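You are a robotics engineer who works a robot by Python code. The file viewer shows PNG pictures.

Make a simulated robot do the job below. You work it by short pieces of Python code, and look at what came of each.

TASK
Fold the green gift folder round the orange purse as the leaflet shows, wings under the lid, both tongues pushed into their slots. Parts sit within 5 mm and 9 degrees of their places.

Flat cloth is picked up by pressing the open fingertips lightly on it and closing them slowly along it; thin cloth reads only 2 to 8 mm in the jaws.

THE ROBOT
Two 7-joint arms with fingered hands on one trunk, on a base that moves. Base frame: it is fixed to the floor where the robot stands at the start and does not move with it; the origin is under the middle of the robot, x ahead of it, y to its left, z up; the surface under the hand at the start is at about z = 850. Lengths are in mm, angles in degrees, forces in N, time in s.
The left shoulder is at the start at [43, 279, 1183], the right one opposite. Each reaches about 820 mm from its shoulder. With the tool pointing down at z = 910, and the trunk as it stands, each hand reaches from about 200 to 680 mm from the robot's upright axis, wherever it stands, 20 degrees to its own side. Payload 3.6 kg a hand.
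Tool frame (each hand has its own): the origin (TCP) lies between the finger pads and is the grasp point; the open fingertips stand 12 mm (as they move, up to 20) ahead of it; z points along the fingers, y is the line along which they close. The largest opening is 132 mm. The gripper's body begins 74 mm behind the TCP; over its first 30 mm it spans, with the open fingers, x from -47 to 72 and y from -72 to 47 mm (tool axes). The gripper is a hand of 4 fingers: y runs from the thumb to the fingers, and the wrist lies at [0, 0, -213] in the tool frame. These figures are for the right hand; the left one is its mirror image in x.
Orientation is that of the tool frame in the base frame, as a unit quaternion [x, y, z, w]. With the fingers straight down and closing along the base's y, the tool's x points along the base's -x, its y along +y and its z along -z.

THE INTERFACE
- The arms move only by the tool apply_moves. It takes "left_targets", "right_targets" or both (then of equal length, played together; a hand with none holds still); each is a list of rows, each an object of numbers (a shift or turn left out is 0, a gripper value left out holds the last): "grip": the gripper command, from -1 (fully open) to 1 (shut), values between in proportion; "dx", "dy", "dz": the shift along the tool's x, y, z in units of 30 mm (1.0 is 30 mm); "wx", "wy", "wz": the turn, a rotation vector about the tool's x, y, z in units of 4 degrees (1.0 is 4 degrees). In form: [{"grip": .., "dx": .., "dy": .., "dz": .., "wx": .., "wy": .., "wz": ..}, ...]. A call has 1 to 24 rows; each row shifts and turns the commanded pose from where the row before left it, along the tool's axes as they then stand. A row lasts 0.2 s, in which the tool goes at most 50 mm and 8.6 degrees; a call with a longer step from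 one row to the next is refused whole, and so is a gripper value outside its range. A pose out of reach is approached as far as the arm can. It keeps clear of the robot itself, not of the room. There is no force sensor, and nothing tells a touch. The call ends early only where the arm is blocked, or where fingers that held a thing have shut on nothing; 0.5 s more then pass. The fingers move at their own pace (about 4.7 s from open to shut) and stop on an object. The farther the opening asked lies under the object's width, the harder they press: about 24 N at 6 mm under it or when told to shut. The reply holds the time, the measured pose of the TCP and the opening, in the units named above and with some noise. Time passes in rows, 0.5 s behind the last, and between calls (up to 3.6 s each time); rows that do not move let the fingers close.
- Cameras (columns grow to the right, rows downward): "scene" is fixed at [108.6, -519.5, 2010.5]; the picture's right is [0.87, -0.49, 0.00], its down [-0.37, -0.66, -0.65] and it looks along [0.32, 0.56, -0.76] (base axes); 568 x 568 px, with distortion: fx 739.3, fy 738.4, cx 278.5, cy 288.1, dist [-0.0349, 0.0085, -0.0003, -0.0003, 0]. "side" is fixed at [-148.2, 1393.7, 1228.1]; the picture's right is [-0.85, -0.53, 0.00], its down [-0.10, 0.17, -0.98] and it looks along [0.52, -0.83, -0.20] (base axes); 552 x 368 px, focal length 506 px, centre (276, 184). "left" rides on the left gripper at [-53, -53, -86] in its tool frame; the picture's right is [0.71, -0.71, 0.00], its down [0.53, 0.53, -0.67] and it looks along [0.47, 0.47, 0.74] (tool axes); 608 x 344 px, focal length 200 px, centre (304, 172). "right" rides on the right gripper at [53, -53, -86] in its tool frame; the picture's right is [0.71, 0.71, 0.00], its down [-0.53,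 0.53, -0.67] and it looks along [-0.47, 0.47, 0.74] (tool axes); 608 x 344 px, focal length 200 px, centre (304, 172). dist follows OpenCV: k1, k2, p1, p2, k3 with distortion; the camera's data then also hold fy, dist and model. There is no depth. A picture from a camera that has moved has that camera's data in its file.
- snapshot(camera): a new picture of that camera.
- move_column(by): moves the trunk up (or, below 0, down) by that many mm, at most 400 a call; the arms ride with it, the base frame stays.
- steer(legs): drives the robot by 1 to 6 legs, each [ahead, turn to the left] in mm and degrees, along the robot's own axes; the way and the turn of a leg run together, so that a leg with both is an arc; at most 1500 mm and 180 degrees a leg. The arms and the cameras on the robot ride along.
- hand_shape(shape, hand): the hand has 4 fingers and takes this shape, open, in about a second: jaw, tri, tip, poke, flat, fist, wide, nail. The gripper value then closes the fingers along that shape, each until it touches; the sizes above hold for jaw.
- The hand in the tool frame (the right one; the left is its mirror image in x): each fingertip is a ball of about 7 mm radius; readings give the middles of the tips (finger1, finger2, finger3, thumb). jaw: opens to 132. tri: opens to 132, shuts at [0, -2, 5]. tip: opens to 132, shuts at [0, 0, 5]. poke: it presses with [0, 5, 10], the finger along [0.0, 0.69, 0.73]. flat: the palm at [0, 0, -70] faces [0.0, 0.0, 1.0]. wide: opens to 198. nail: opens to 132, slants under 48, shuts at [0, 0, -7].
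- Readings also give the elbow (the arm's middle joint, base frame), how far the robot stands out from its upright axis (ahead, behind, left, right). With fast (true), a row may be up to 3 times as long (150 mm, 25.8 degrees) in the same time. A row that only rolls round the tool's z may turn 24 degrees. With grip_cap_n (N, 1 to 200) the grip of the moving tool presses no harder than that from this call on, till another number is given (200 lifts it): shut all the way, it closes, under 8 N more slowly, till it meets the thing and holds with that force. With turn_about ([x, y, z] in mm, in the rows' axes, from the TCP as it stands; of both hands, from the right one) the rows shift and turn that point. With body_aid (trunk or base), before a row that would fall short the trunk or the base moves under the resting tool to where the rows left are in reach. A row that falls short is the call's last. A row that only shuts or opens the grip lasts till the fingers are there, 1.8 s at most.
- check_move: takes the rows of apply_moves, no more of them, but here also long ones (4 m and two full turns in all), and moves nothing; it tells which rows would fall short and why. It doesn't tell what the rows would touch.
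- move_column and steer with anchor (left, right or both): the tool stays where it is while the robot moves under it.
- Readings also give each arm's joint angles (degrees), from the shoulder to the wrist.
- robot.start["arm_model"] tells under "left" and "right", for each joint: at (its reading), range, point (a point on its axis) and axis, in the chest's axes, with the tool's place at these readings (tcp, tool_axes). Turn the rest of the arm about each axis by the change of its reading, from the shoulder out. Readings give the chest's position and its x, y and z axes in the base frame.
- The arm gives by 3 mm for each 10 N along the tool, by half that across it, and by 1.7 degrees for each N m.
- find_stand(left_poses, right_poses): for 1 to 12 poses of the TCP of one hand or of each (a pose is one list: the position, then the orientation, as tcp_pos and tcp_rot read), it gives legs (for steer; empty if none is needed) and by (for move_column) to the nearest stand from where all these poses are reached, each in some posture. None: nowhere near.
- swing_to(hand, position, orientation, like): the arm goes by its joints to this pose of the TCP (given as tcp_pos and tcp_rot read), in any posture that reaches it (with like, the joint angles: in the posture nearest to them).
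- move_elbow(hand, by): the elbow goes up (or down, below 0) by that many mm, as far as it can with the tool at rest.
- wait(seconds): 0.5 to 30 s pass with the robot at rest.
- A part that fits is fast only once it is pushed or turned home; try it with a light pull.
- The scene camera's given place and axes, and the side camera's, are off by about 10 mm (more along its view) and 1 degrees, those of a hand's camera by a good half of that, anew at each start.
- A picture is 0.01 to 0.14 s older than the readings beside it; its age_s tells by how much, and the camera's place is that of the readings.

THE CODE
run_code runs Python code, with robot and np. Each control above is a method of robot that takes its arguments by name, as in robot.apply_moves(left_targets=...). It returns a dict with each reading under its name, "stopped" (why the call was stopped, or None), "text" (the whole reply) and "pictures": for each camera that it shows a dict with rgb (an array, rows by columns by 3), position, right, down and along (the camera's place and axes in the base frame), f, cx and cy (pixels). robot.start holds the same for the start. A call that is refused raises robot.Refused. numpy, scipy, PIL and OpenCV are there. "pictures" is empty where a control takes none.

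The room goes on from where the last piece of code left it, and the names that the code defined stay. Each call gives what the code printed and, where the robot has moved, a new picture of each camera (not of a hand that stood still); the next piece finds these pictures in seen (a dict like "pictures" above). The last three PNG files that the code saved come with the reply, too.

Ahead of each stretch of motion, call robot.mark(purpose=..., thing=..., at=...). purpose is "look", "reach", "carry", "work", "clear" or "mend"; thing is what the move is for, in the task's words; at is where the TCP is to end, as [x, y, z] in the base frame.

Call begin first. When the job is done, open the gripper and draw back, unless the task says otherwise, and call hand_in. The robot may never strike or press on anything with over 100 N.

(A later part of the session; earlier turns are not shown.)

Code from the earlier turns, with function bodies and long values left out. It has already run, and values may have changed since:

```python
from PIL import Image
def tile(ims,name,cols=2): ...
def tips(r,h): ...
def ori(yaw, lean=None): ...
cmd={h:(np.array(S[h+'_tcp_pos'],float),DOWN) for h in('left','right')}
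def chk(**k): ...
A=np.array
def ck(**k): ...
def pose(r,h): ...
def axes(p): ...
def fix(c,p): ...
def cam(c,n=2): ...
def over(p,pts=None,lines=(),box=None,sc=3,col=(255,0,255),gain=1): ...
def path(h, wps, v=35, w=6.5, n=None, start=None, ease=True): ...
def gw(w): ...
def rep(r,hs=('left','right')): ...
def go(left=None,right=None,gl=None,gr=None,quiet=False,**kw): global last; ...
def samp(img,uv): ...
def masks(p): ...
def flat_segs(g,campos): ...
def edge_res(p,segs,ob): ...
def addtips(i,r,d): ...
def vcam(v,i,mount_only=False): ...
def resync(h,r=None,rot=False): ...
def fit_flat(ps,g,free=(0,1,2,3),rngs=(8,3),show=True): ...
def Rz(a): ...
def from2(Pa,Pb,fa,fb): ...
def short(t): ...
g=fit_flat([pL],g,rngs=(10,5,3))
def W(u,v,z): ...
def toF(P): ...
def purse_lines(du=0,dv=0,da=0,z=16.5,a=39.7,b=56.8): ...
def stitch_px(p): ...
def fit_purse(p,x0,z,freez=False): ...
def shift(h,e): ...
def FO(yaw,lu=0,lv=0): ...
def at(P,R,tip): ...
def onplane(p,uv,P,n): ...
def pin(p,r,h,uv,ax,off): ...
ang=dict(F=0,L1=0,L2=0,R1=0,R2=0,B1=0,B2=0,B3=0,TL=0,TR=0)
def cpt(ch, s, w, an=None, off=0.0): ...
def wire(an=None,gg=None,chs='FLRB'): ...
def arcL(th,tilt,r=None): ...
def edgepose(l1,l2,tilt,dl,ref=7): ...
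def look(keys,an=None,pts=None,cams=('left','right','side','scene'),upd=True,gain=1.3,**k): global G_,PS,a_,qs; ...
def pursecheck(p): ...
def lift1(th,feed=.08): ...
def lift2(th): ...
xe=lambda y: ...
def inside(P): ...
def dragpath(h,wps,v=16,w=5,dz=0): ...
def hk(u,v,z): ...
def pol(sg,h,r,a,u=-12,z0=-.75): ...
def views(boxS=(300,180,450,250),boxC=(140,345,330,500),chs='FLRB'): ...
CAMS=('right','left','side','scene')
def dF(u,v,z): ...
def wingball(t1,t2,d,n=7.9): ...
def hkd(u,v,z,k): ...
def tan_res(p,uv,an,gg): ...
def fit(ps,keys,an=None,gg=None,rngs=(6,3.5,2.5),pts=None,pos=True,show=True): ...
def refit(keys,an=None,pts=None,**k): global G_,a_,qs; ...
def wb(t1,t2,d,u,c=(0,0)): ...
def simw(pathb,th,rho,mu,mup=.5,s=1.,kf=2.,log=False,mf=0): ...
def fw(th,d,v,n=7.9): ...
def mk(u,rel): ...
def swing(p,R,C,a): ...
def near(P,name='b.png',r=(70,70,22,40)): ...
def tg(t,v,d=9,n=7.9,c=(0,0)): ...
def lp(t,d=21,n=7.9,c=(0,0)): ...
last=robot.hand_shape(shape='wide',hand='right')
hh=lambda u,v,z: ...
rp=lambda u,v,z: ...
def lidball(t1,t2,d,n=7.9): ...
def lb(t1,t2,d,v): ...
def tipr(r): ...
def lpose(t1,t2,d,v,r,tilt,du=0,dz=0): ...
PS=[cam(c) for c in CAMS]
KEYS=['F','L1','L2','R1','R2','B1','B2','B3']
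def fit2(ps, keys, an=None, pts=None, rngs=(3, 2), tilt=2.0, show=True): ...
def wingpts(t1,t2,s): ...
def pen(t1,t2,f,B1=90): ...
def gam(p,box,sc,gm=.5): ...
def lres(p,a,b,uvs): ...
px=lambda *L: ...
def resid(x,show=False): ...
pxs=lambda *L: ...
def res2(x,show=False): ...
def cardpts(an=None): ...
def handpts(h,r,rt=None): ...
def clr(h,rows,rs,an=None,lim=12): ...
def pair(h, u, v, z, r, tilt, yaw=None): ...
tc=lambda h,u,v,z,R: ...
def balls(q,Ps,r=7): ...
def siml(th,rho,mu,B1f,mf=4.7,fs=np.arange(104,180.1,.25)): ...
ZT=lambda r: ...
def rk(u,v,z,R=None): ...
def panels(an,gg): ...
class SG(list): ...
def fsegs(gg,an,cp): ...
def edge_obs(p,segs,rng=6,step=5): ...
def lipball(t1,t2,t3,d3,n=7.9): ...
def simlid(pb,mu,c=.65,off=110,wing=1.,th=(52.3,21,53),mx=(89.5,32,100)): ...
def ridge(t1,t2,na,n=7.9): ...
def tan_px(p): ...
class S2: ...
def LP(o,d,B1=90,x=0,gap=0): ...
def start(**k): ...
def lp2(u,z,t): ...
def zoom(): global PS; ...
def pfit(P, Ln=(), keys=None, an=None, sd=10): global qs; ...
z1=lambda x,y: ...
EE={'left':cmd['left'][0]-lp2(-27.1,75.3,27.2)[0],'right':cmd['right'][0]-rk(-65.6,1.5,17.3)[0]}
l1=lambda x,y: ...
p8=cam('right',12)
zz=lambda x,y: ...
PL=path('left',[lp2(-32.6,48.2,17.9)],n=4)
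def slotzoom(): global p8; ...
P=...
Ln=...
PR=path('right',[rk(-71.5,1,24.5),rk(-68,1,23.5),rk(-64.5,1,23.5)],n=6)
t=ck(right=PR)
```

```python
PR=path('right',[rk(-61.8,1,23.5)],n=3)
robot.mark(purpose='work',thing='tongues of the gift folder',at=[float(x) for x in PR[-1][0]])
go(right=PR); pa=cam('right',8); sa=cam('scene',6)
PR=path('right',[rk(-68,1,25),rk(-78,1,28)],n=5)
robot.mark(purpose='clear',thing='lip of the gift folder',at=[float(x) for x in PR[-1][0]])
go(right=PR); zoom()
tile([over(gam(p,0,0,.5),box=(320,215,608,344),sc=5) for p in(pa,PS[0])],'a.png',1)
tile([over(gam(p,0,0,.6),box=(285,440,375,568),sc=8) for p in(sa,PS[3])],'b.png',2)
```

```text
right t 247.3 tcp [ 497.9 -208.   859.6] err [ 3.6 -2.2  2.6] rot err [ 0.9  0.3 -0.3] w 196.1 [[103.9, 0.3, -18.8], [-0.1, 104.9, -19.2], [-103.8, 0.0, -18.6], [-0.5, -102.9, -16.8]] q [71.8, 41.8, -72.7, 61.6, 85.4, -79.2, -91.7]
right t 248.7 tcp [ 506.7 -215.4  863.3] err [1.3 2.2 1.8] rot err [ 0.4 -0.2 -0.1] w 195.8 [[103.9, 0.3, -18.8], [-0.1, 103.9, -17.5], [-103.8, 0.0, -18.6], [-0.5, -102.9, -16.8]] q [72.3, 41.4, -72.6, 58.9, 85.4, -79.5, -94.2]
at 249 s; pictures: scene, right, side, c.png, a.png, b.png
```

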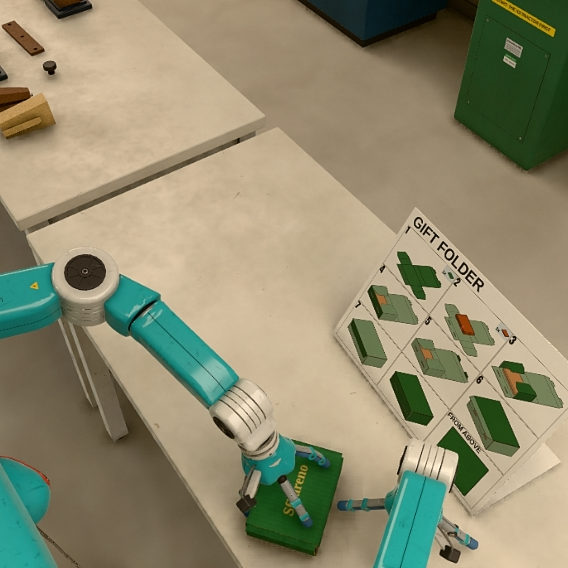

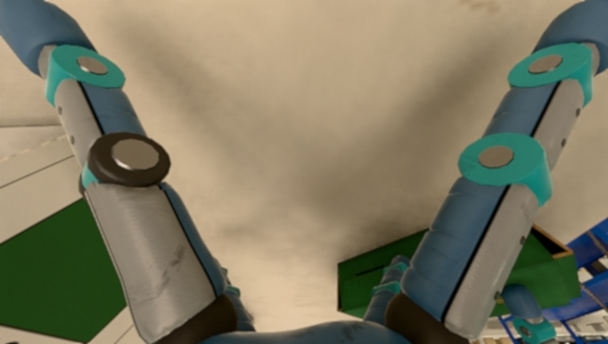

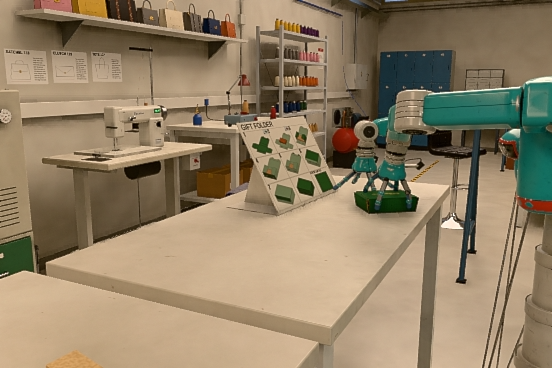

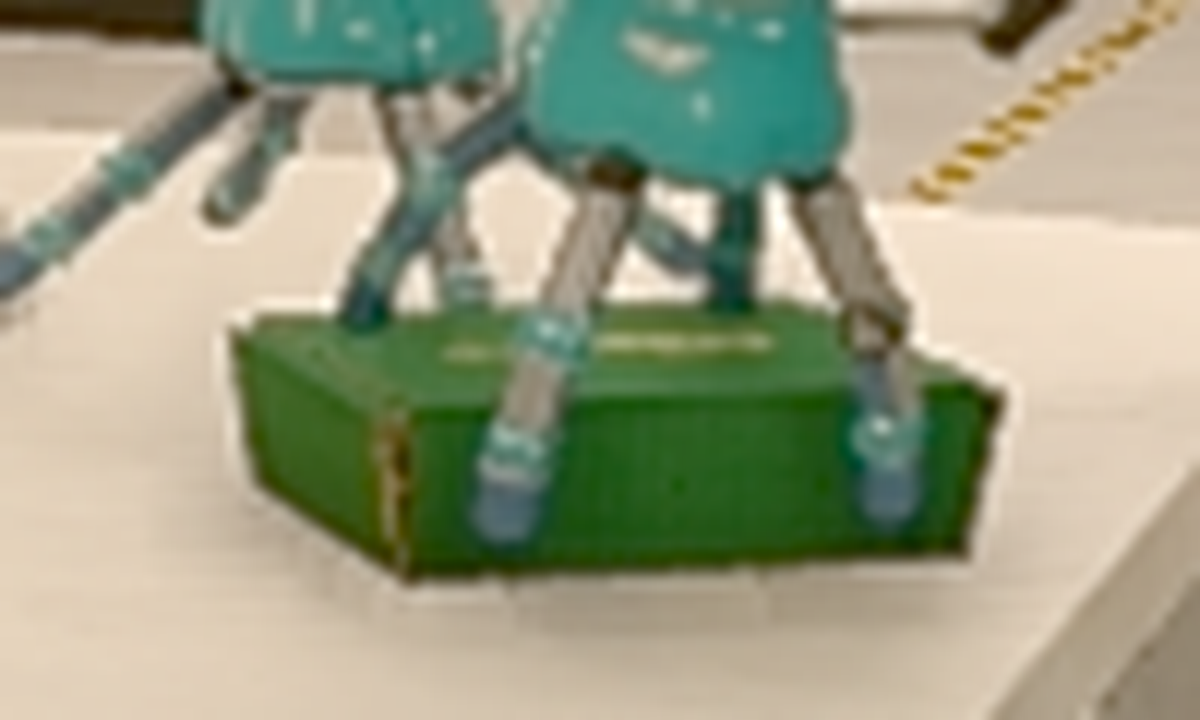

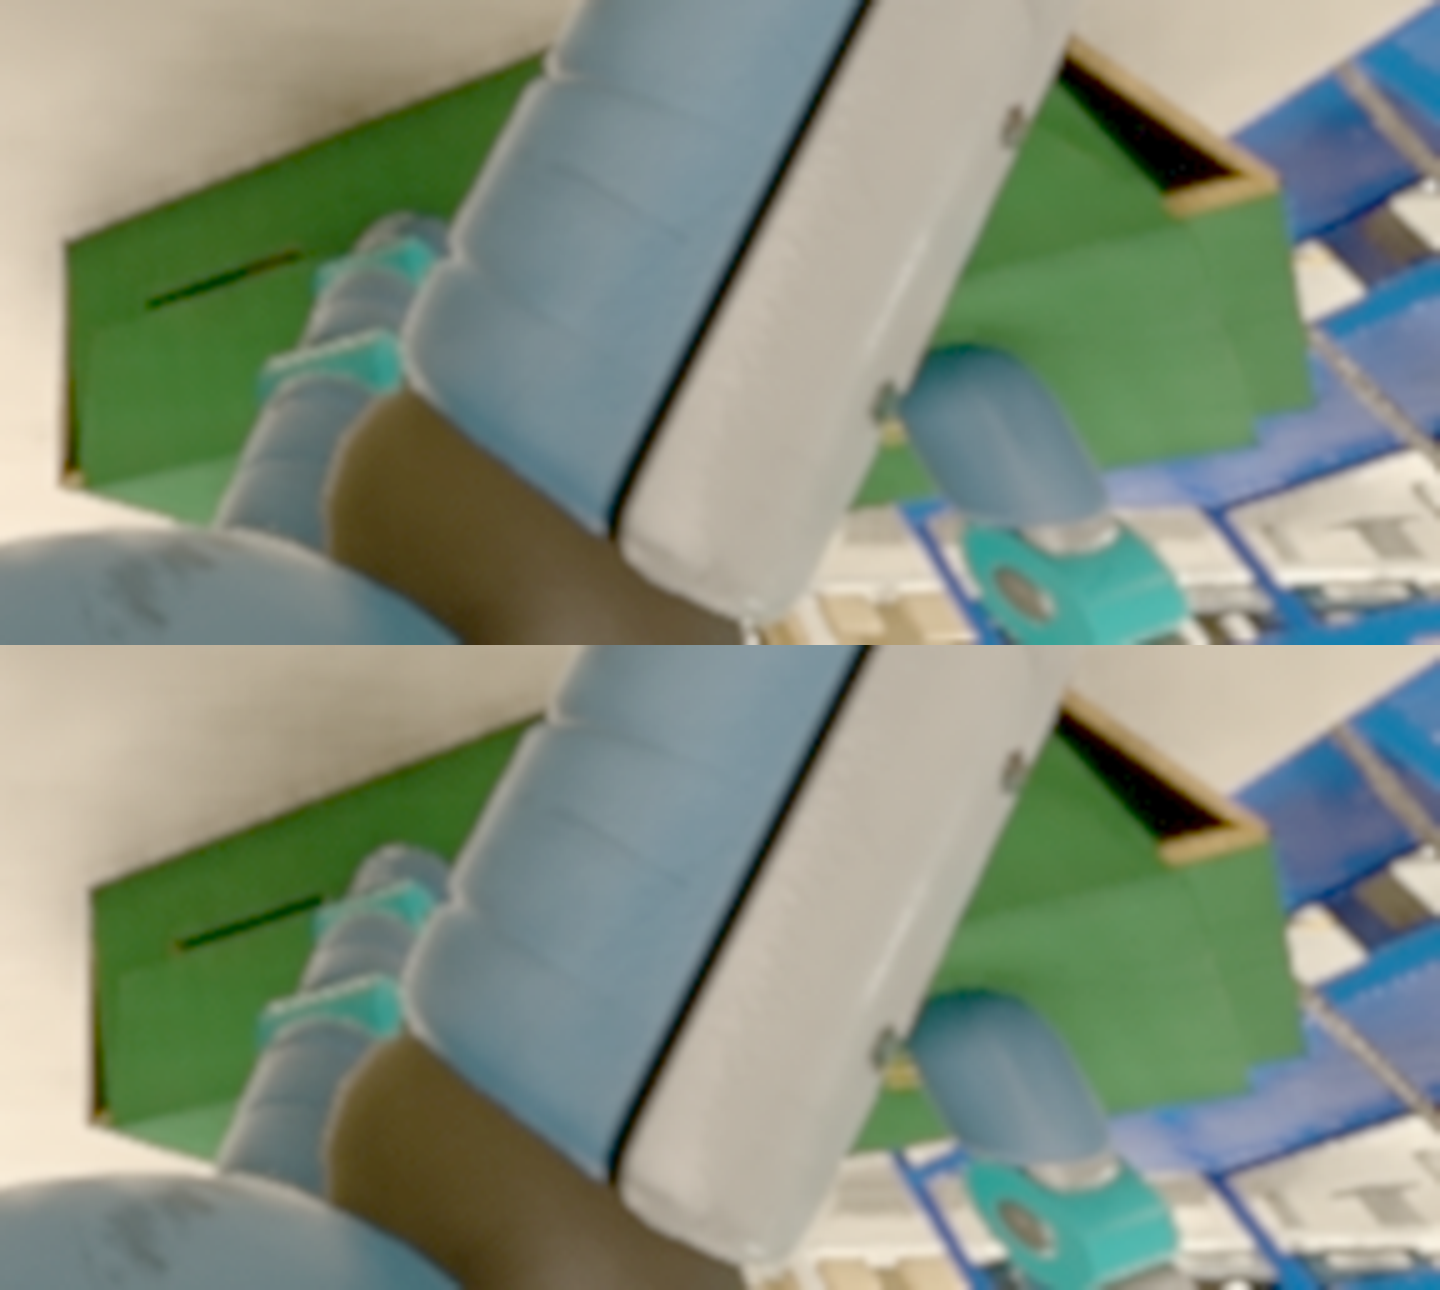

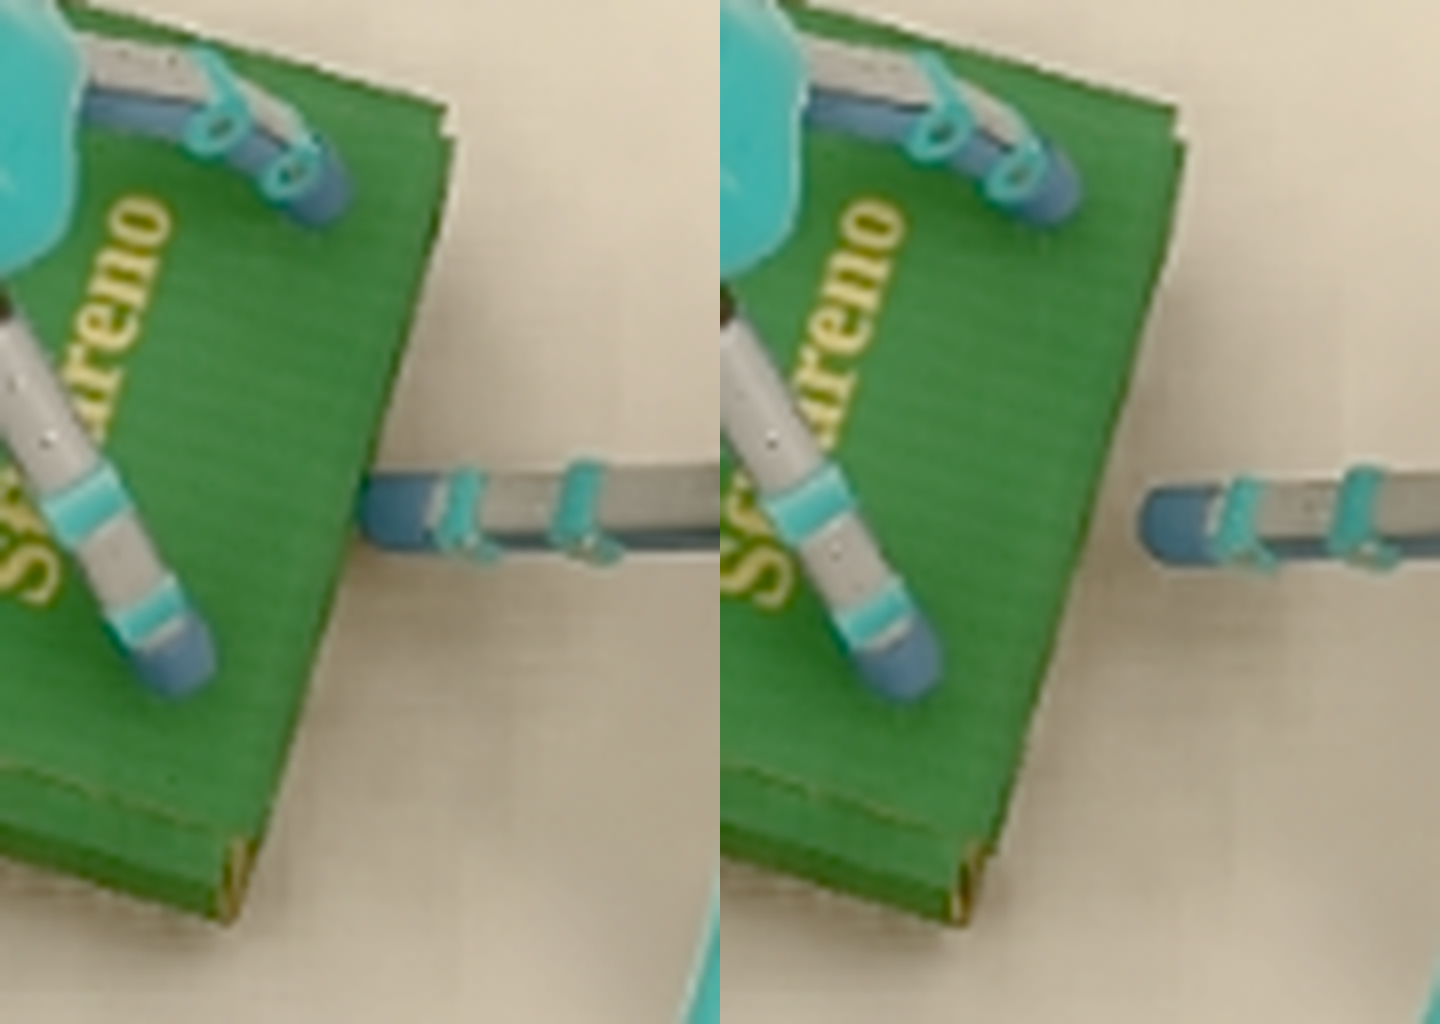

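```python
PL=path('left',[lp2(-32,54,18),lp2(-27,63,18),lp2(-12,80,17)],n=7)
t=ck(left=PL); assert t.startswith('every'),t
robot.mark(purpose='clear',thing='lid of the gift folder',at=[float(x) for x in PL[-1][0]])
go(left=PL); zoom(); slotzoom()
```

```text
left t 250.5 tcp [357.6 -56.5 920.5] err [-0.6  2.7 -0.9] rot err [ 0.3 -0.  -0.1] w 129.1 [[-71.4, 0.4, 4.9], [-0.4, 71.3, 4.8], [71.5, 0.0, 6.2], [-0.1, -70.7, 4.5]] q [93.7, 13.7, -86.6, 78.1, -94.7, 62.0, -104.6]
at 251 s; pictures: scene, left, side, b.png, c.png, a.png
```

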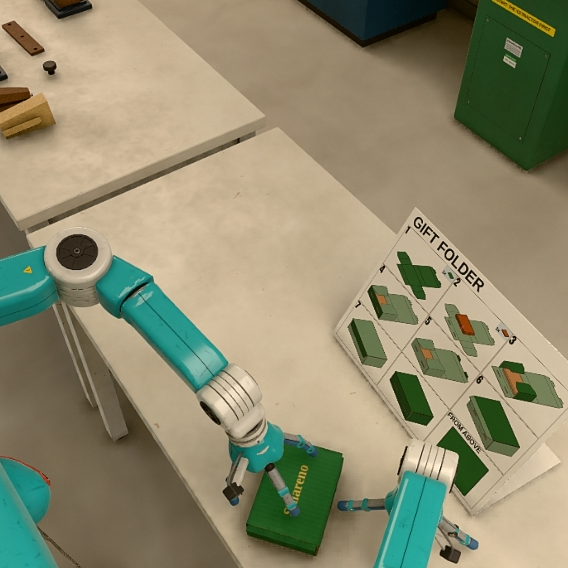

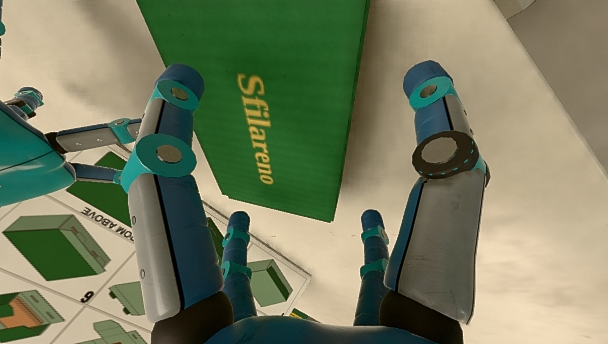

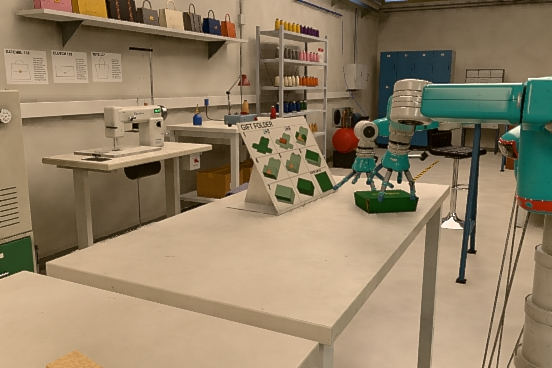

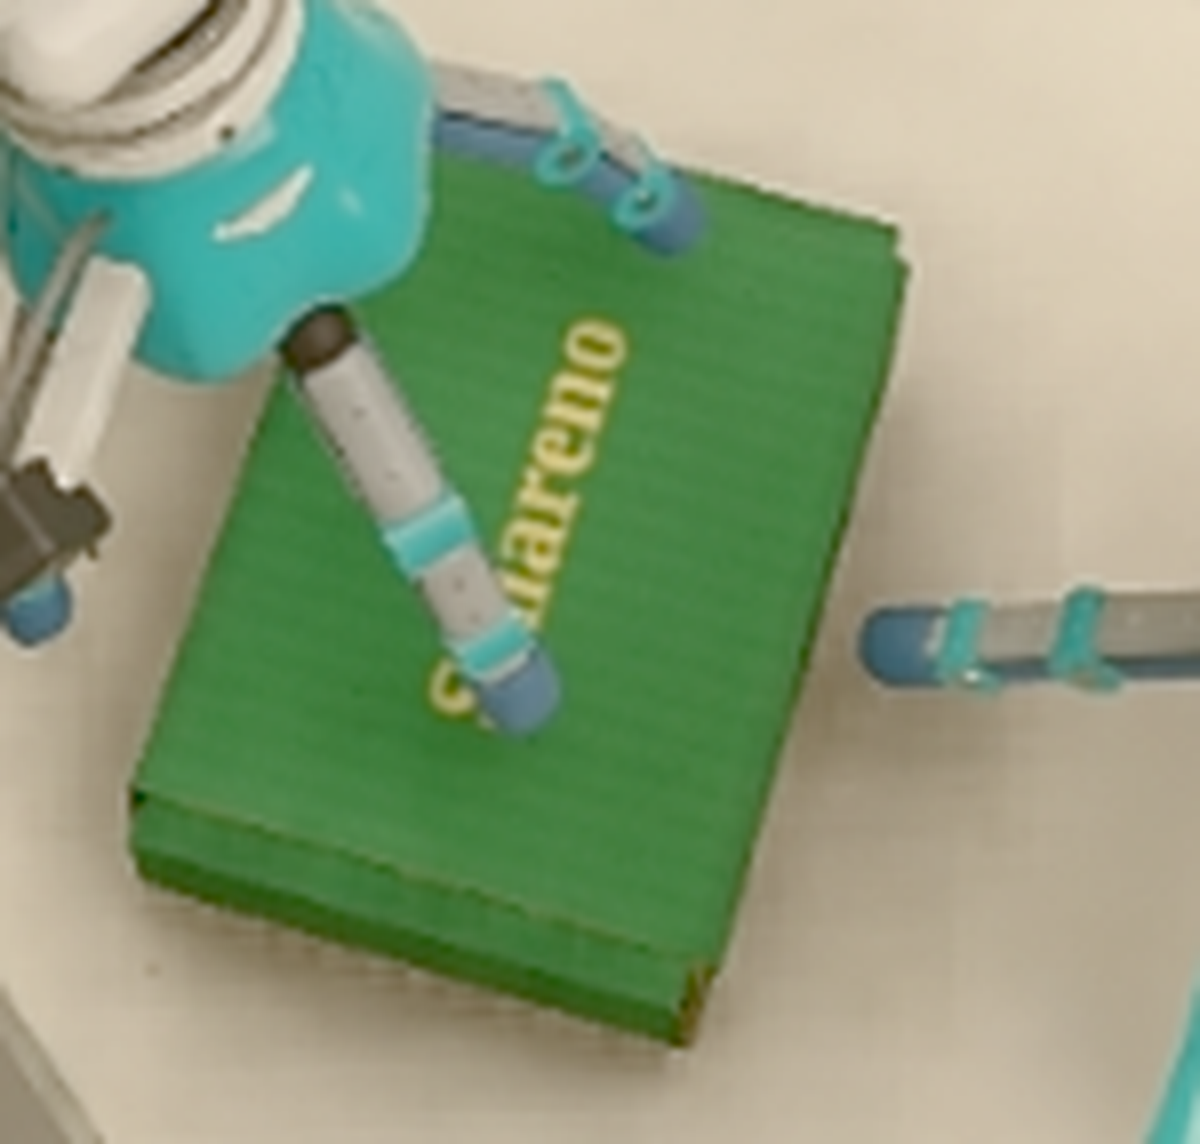

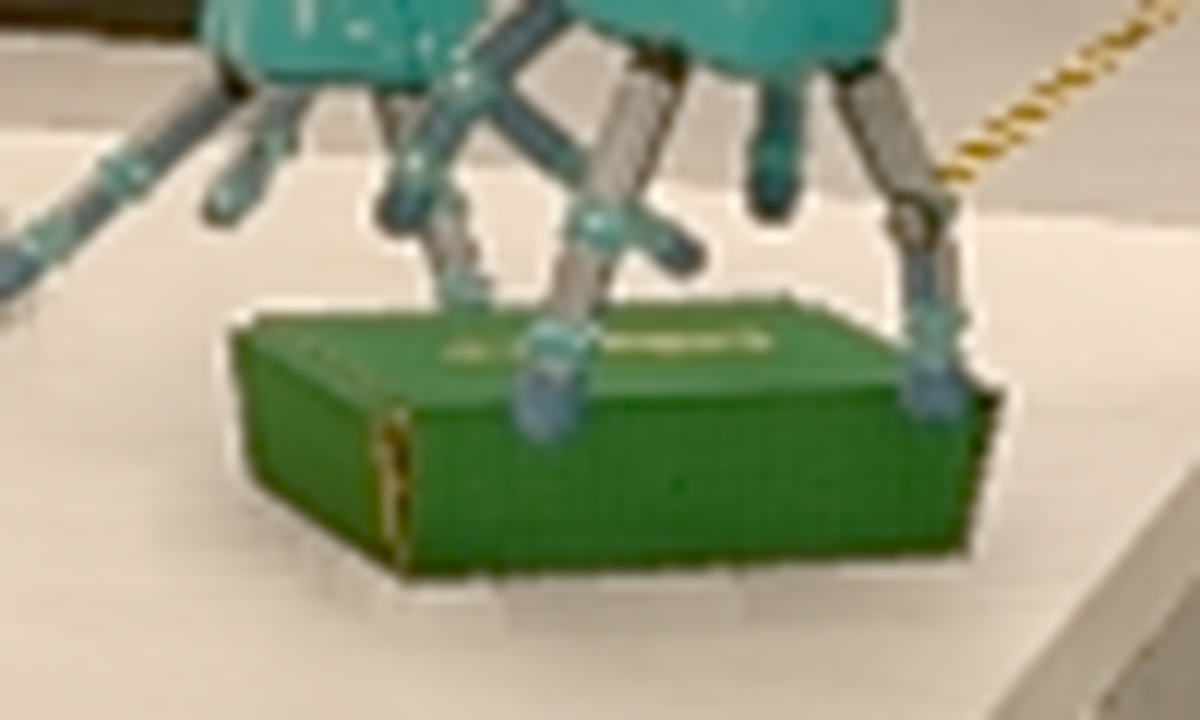

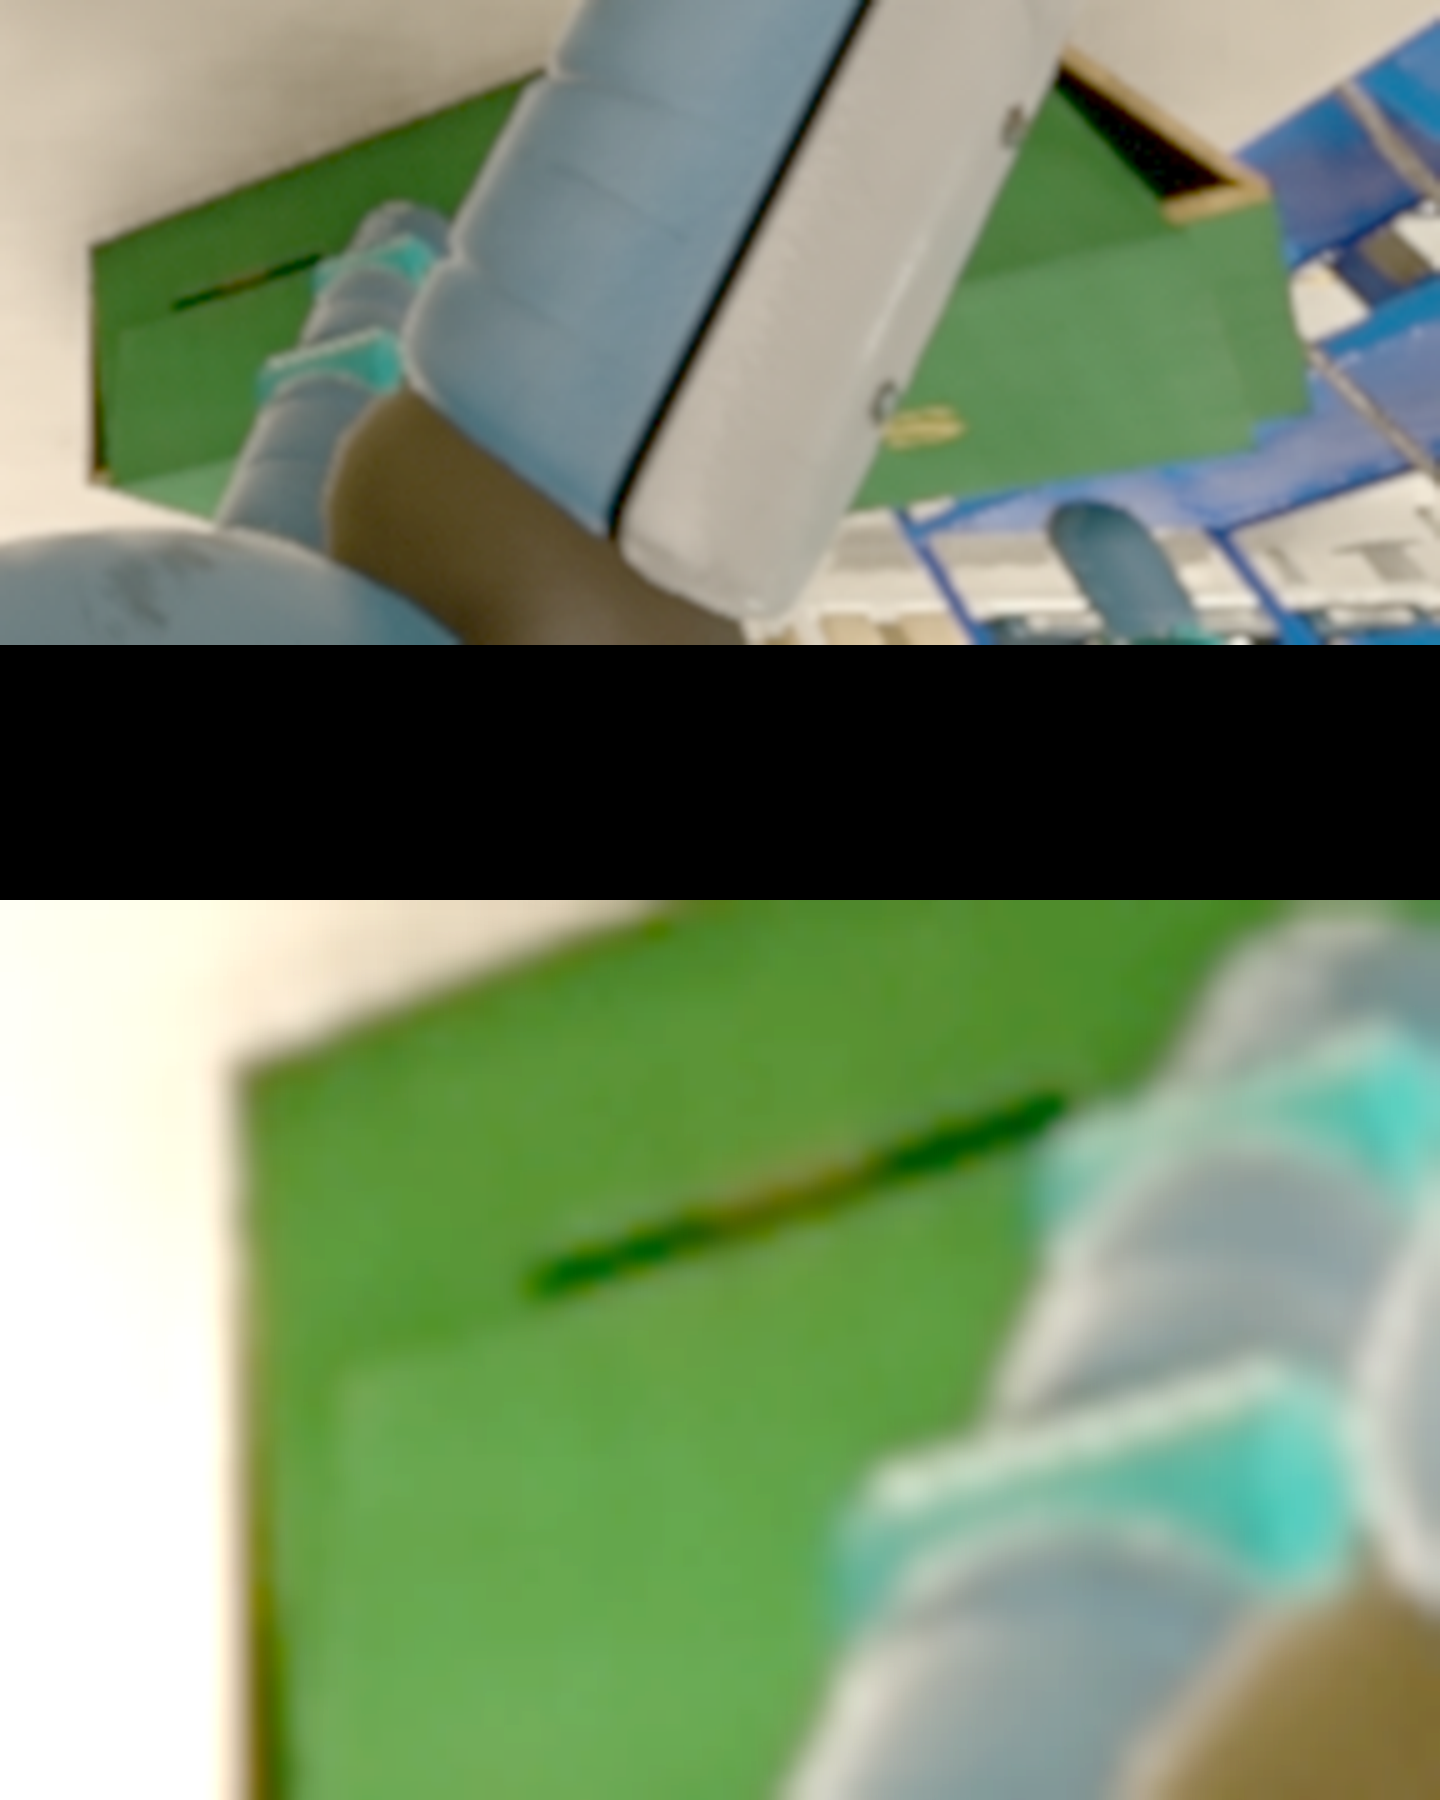

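```python
g[:4]=[382.1,-84.6,851,133.4]; ang.update(F=89,B1=90.5,B2=89.5,B3=89,L1=78,R1=79,L2=101,R2=100,TL=90,TR=90)
EE['right']=A([-1.8,-1.3,-1.]); Rr=FO(-90)
PR=path('right',[tc('right',-182,0,32,Rr),tc('right',-160,0,47,Rr),tc('right',-105,0,50,Rr)],v=18,ease=False)
PL=path('left',[(A([310,10,965.]),FO(130,lu=9)),(A([260,130,1000.]),FO(120))],n=len(PR)+3)
PR=[cmd['right']]*3+PR
P2=path('right',[tc('right',-30,0,50,Rr),tc('right',-4,0,45,Rr),tc('right',0,0,36,Rr)],v=18,start=PR[-1])
clr('right',PR+P2,104); clr('right',P2,98)
t=ck(left=(PL+PL[-1:]*24)[:len(PR+P2)],right=PR+P2); assert t.startswith('every'),t
robot.mark(purpose='reach',thing='side walls of the gift folder',at=[float(x) for x in P2[-1][0]])
go(left=PL,right=PR,gl=[None,None]+[132]*(len(PL)-2))
pb_=cam('right',6)
go(right=P2,gr=[None]*(len(P2)-2)+[128,124]); print(toF(tips(last,'right')).round(1))
PS=[cam(c,4) for c in CAMS]
tile([over(gam(p,0,0,.65),sc=2.4) for p in(pb_,PS[0])],'a.png',1); over(gam(PS[2],0,0,.6),box=(335,155,445,225),sc=12).save('c.png')
```

```text
right 0:f2-lip 11.3 | 1:f2-lip 11.3 | 2:f2-lip 11.3 | 3:f2-lid 12.2 | 4:f2-lid 11.8 | 5:f2-lid 13.9 | 6:f2-lid 15.3 | 7:f2-lid 16.1 | 8:f2-lid 16.4 | 9:f2-lid 16.4 | 10:f2-lid 16.4 | 11:f2-lid 16.4 | 12:f2-lid 16.4 | 13:f2-B 21.4 | 14:f1-L1 24.4 | 15:f1-L1 21.3 | 16:f1-L1 14.1
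right 0:f2-lid 10.5 | 1:f2-lid 10.4 | 2:f2-lid 10.5 | 3:f2-lid 10.4 | 4:f2-B 13.2 | 5:f1-L1 16.0 | 6:f1-L1 13.1 | 7:f1-L1 6.5
left t 252.9 tcp [260.6 131.  998.6] err [ 0.6  1.  -1.4] rot err [-0.1  0.2 -0.1] w 191.7 [[-101.8, -0.5, -15.6], [-0.2, 102.8, -17.2], [104.0, -0.8, -18.0], [-0.1, -99.3, -12.5]] q [97.0, 45.4, -83.3, 111.3, -79.9, 79.6, -120.5]
right t 252.9 tcp [ 454.7 -161.4  900.1] err [2.3 0.8 0.1] rot err [ 0.3 -0.1 -0.1] w 195.9 [[103.9, 0.3, -18.8], [0.0, 103.9, -17.8], [-103.8, 0.0, -18.6], [-0.5, -102.9, -16.8]] q [75.2, 44.3, -72.9, 77.7, 85.5, -82.9, -77.3]
right t 255.6 tcp [381.6 -86.  888.8] err [ 1.3 -0.1  2.8] rot err [ 0.3 -0.1 -0.1] w 188.0 [[99.3, 0.2, -12.4], [0.5, 99.7, -13.5], [-100.5, 0.3, -13.8], [-0.2, -101.0, -14.5]] q [76.0, 38.8, -75.4, 90.5, 82.6, -82.5, -58.8]
[[  -0.4  100.7   49.7]
 [  99.     1.8   51.5]
 [  -0.5  -99.1   52.1]
 [-101.7    1.3   52.1]]
at 257 s; pictures: scene, right, left, side, a.png, c.png
```

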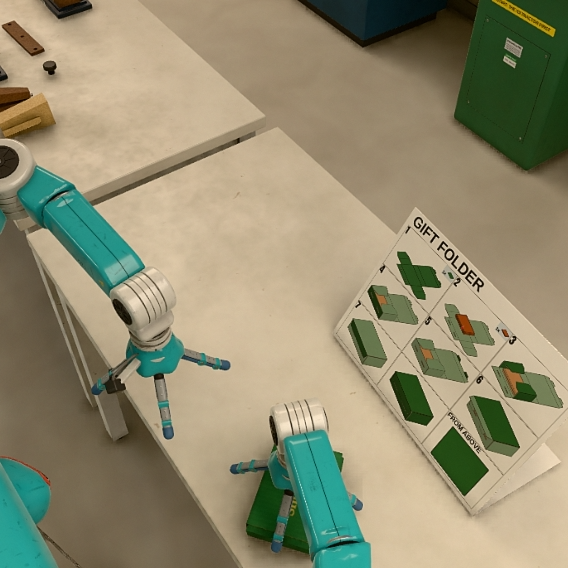

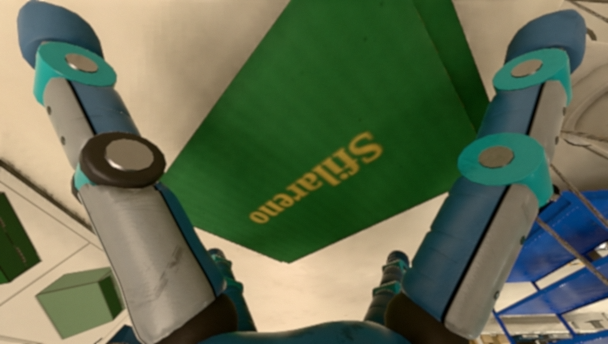

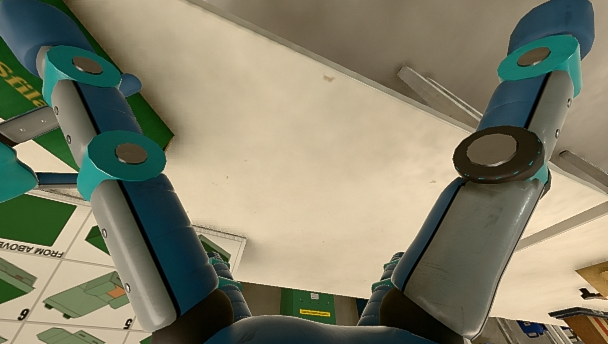

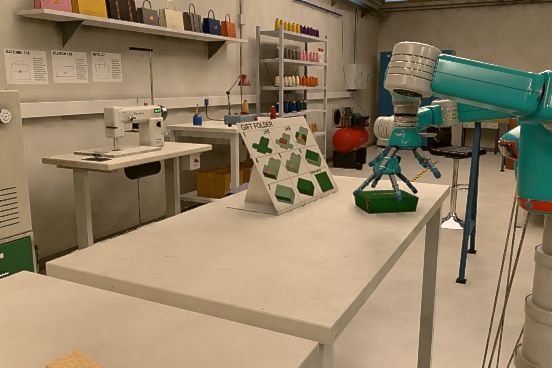

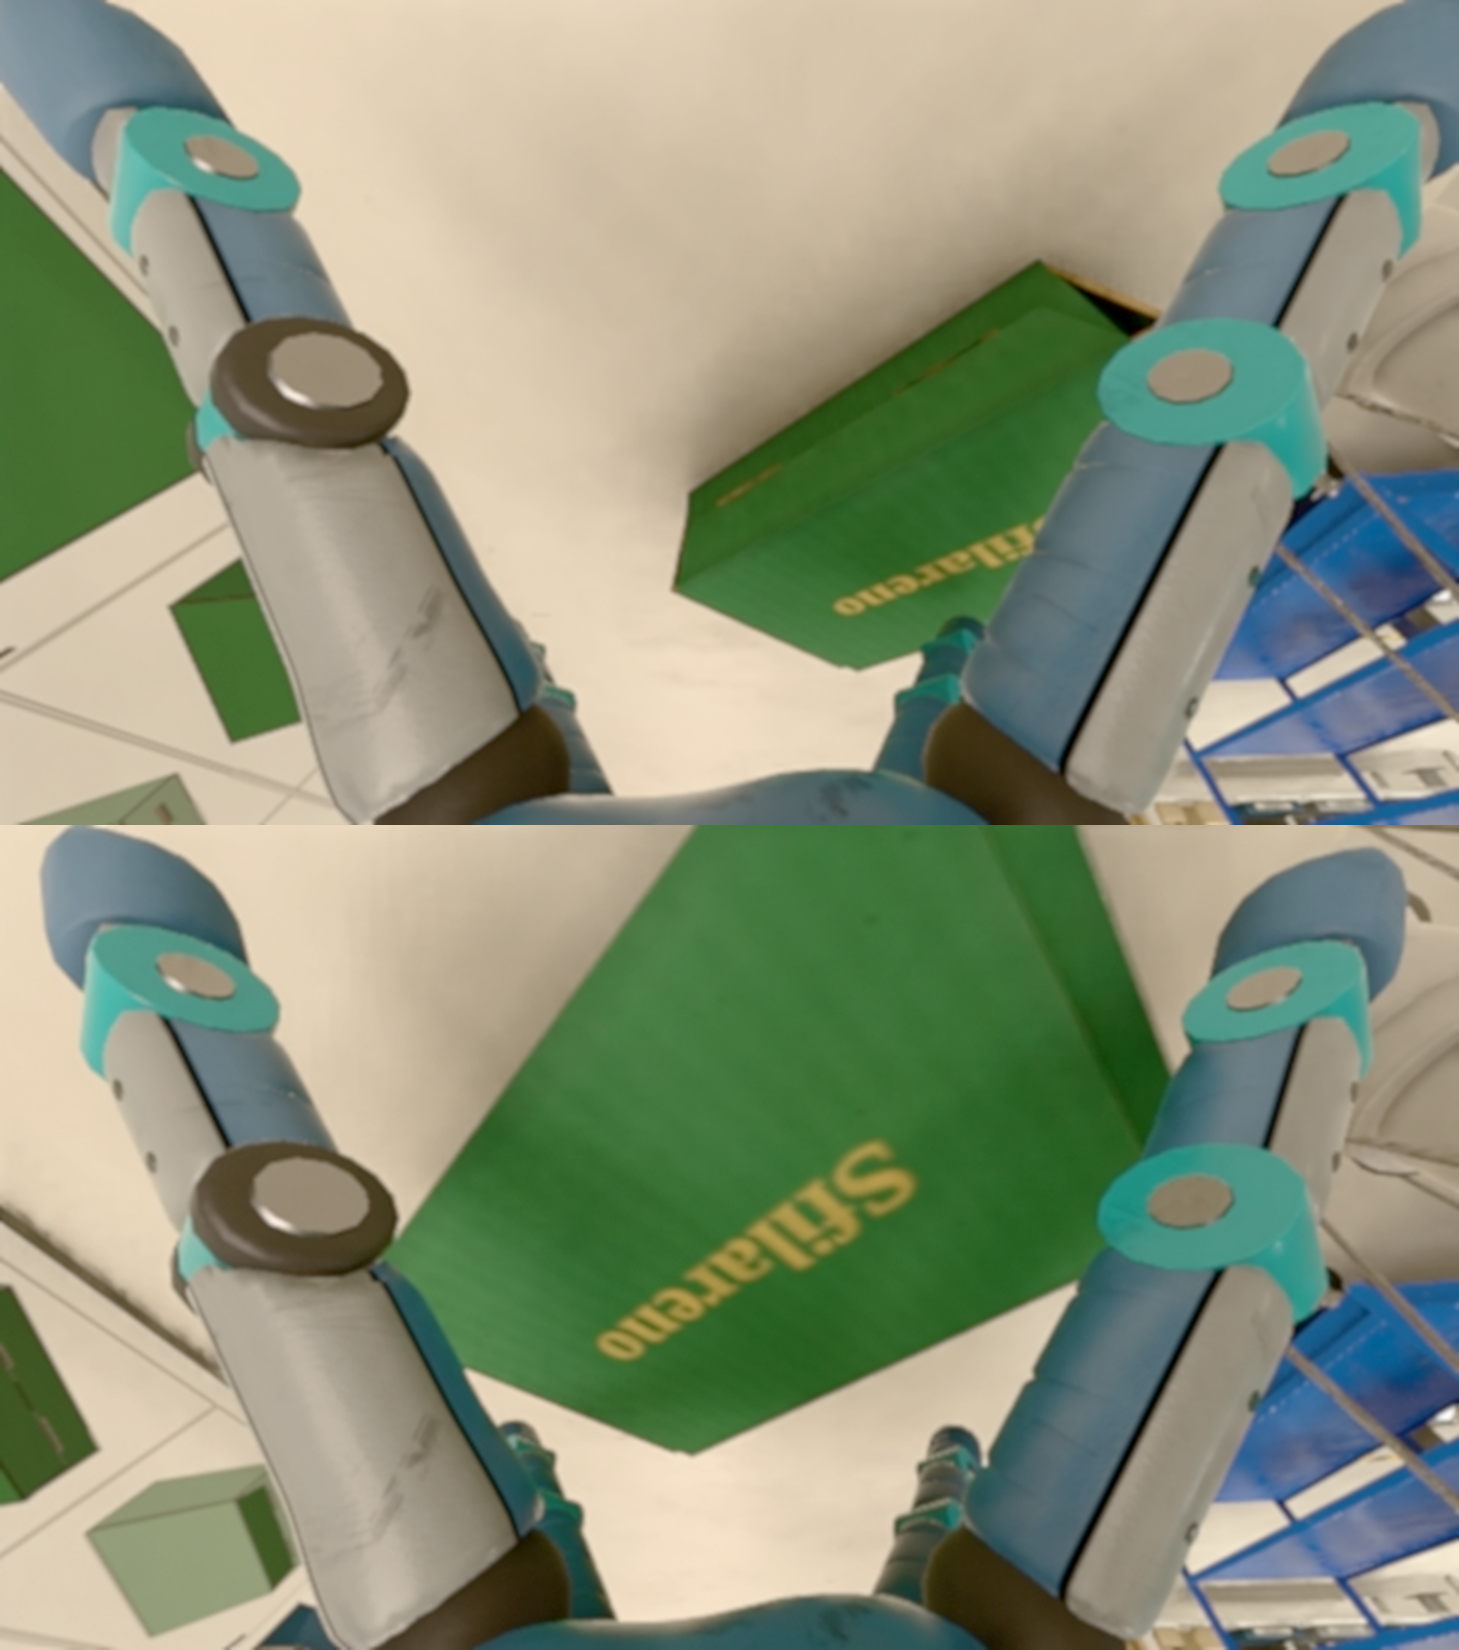

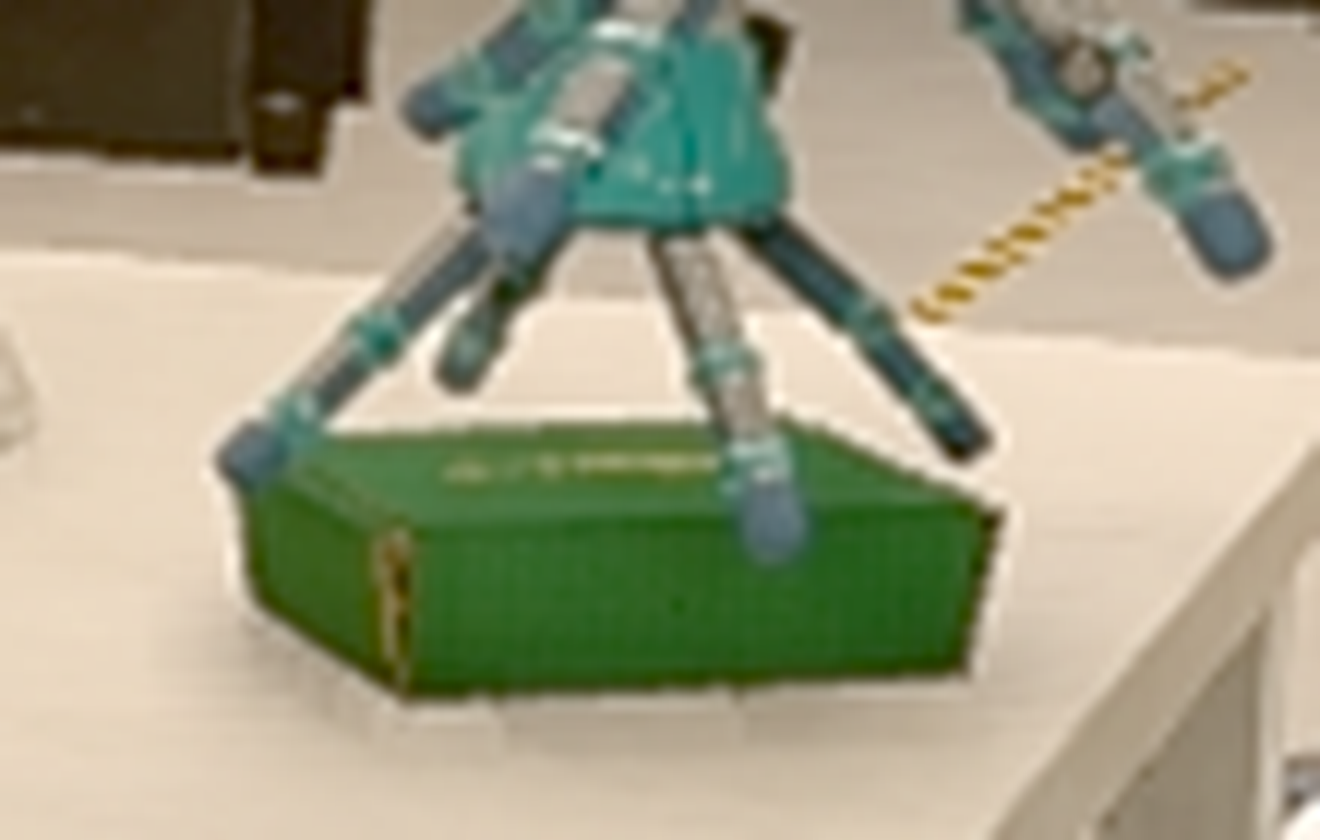

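```python
grs=[124,121.5,119.3]+list(np.linspace(119.3,101.7,9)[1:])
zs=[31,27,26]+[35.5+.3*i+ZT((x*1.5+13)/2) for i,x in enumerate(grs[3:])]
PR=[tc('right',0,-.5,z,Rr) for z in zs]; print(np.round(zs,1))
t=ck(right=PR); assert t.startswith('every'),t
robot.mark(purpose='work',thing='side walls of the gift folder',at=[float(x) for x in PR[-1][0]])
go(right=PR,gr=grs,grip_cap_n=12); print(toF(tips(last,'right')).round(1))
def fin():
    global PS
    PS=[cam(c,5) for c in CAMS]
    over(gam(PS[0],0,0,.65),sc=2.4).save('a.png'); over(gam(PS[3],0,0,.6),box=(230,425,380,568),sc=8).save('b.png'); over(gam(PS[2],0,0,.6),box=(335,165,435,225),sc=12).save('c.png')
fin()
```

```text
[31.  27.  26.  27.5 29.  30.5 32.  33.5 35.  36.4 37.6]
right t 262.1 tcp [382.2 -84.5 888.9] err [1.5 1.1 1.3] rot err [ 0.3 -0.1 -0.1] w 146.9 [[83.6, -0.1, -2.4], [-0.2, 64.0, 6.2], [-78.8, -0.4, -0.2], [0.3, -72.4, 4.7]] q [76.1, 38.6, -75.1, 90.0, 82.7, -82.8, -59.2]
[[  0.   83.5  39.9]
 [ 64.   -0.5  31.8]
 [ -0.5 -78.9  38.5]
 [-72.4   0.2  33. ]]
at 264 s; pictures: scene, right, side, a.png, b.png, c.png
```

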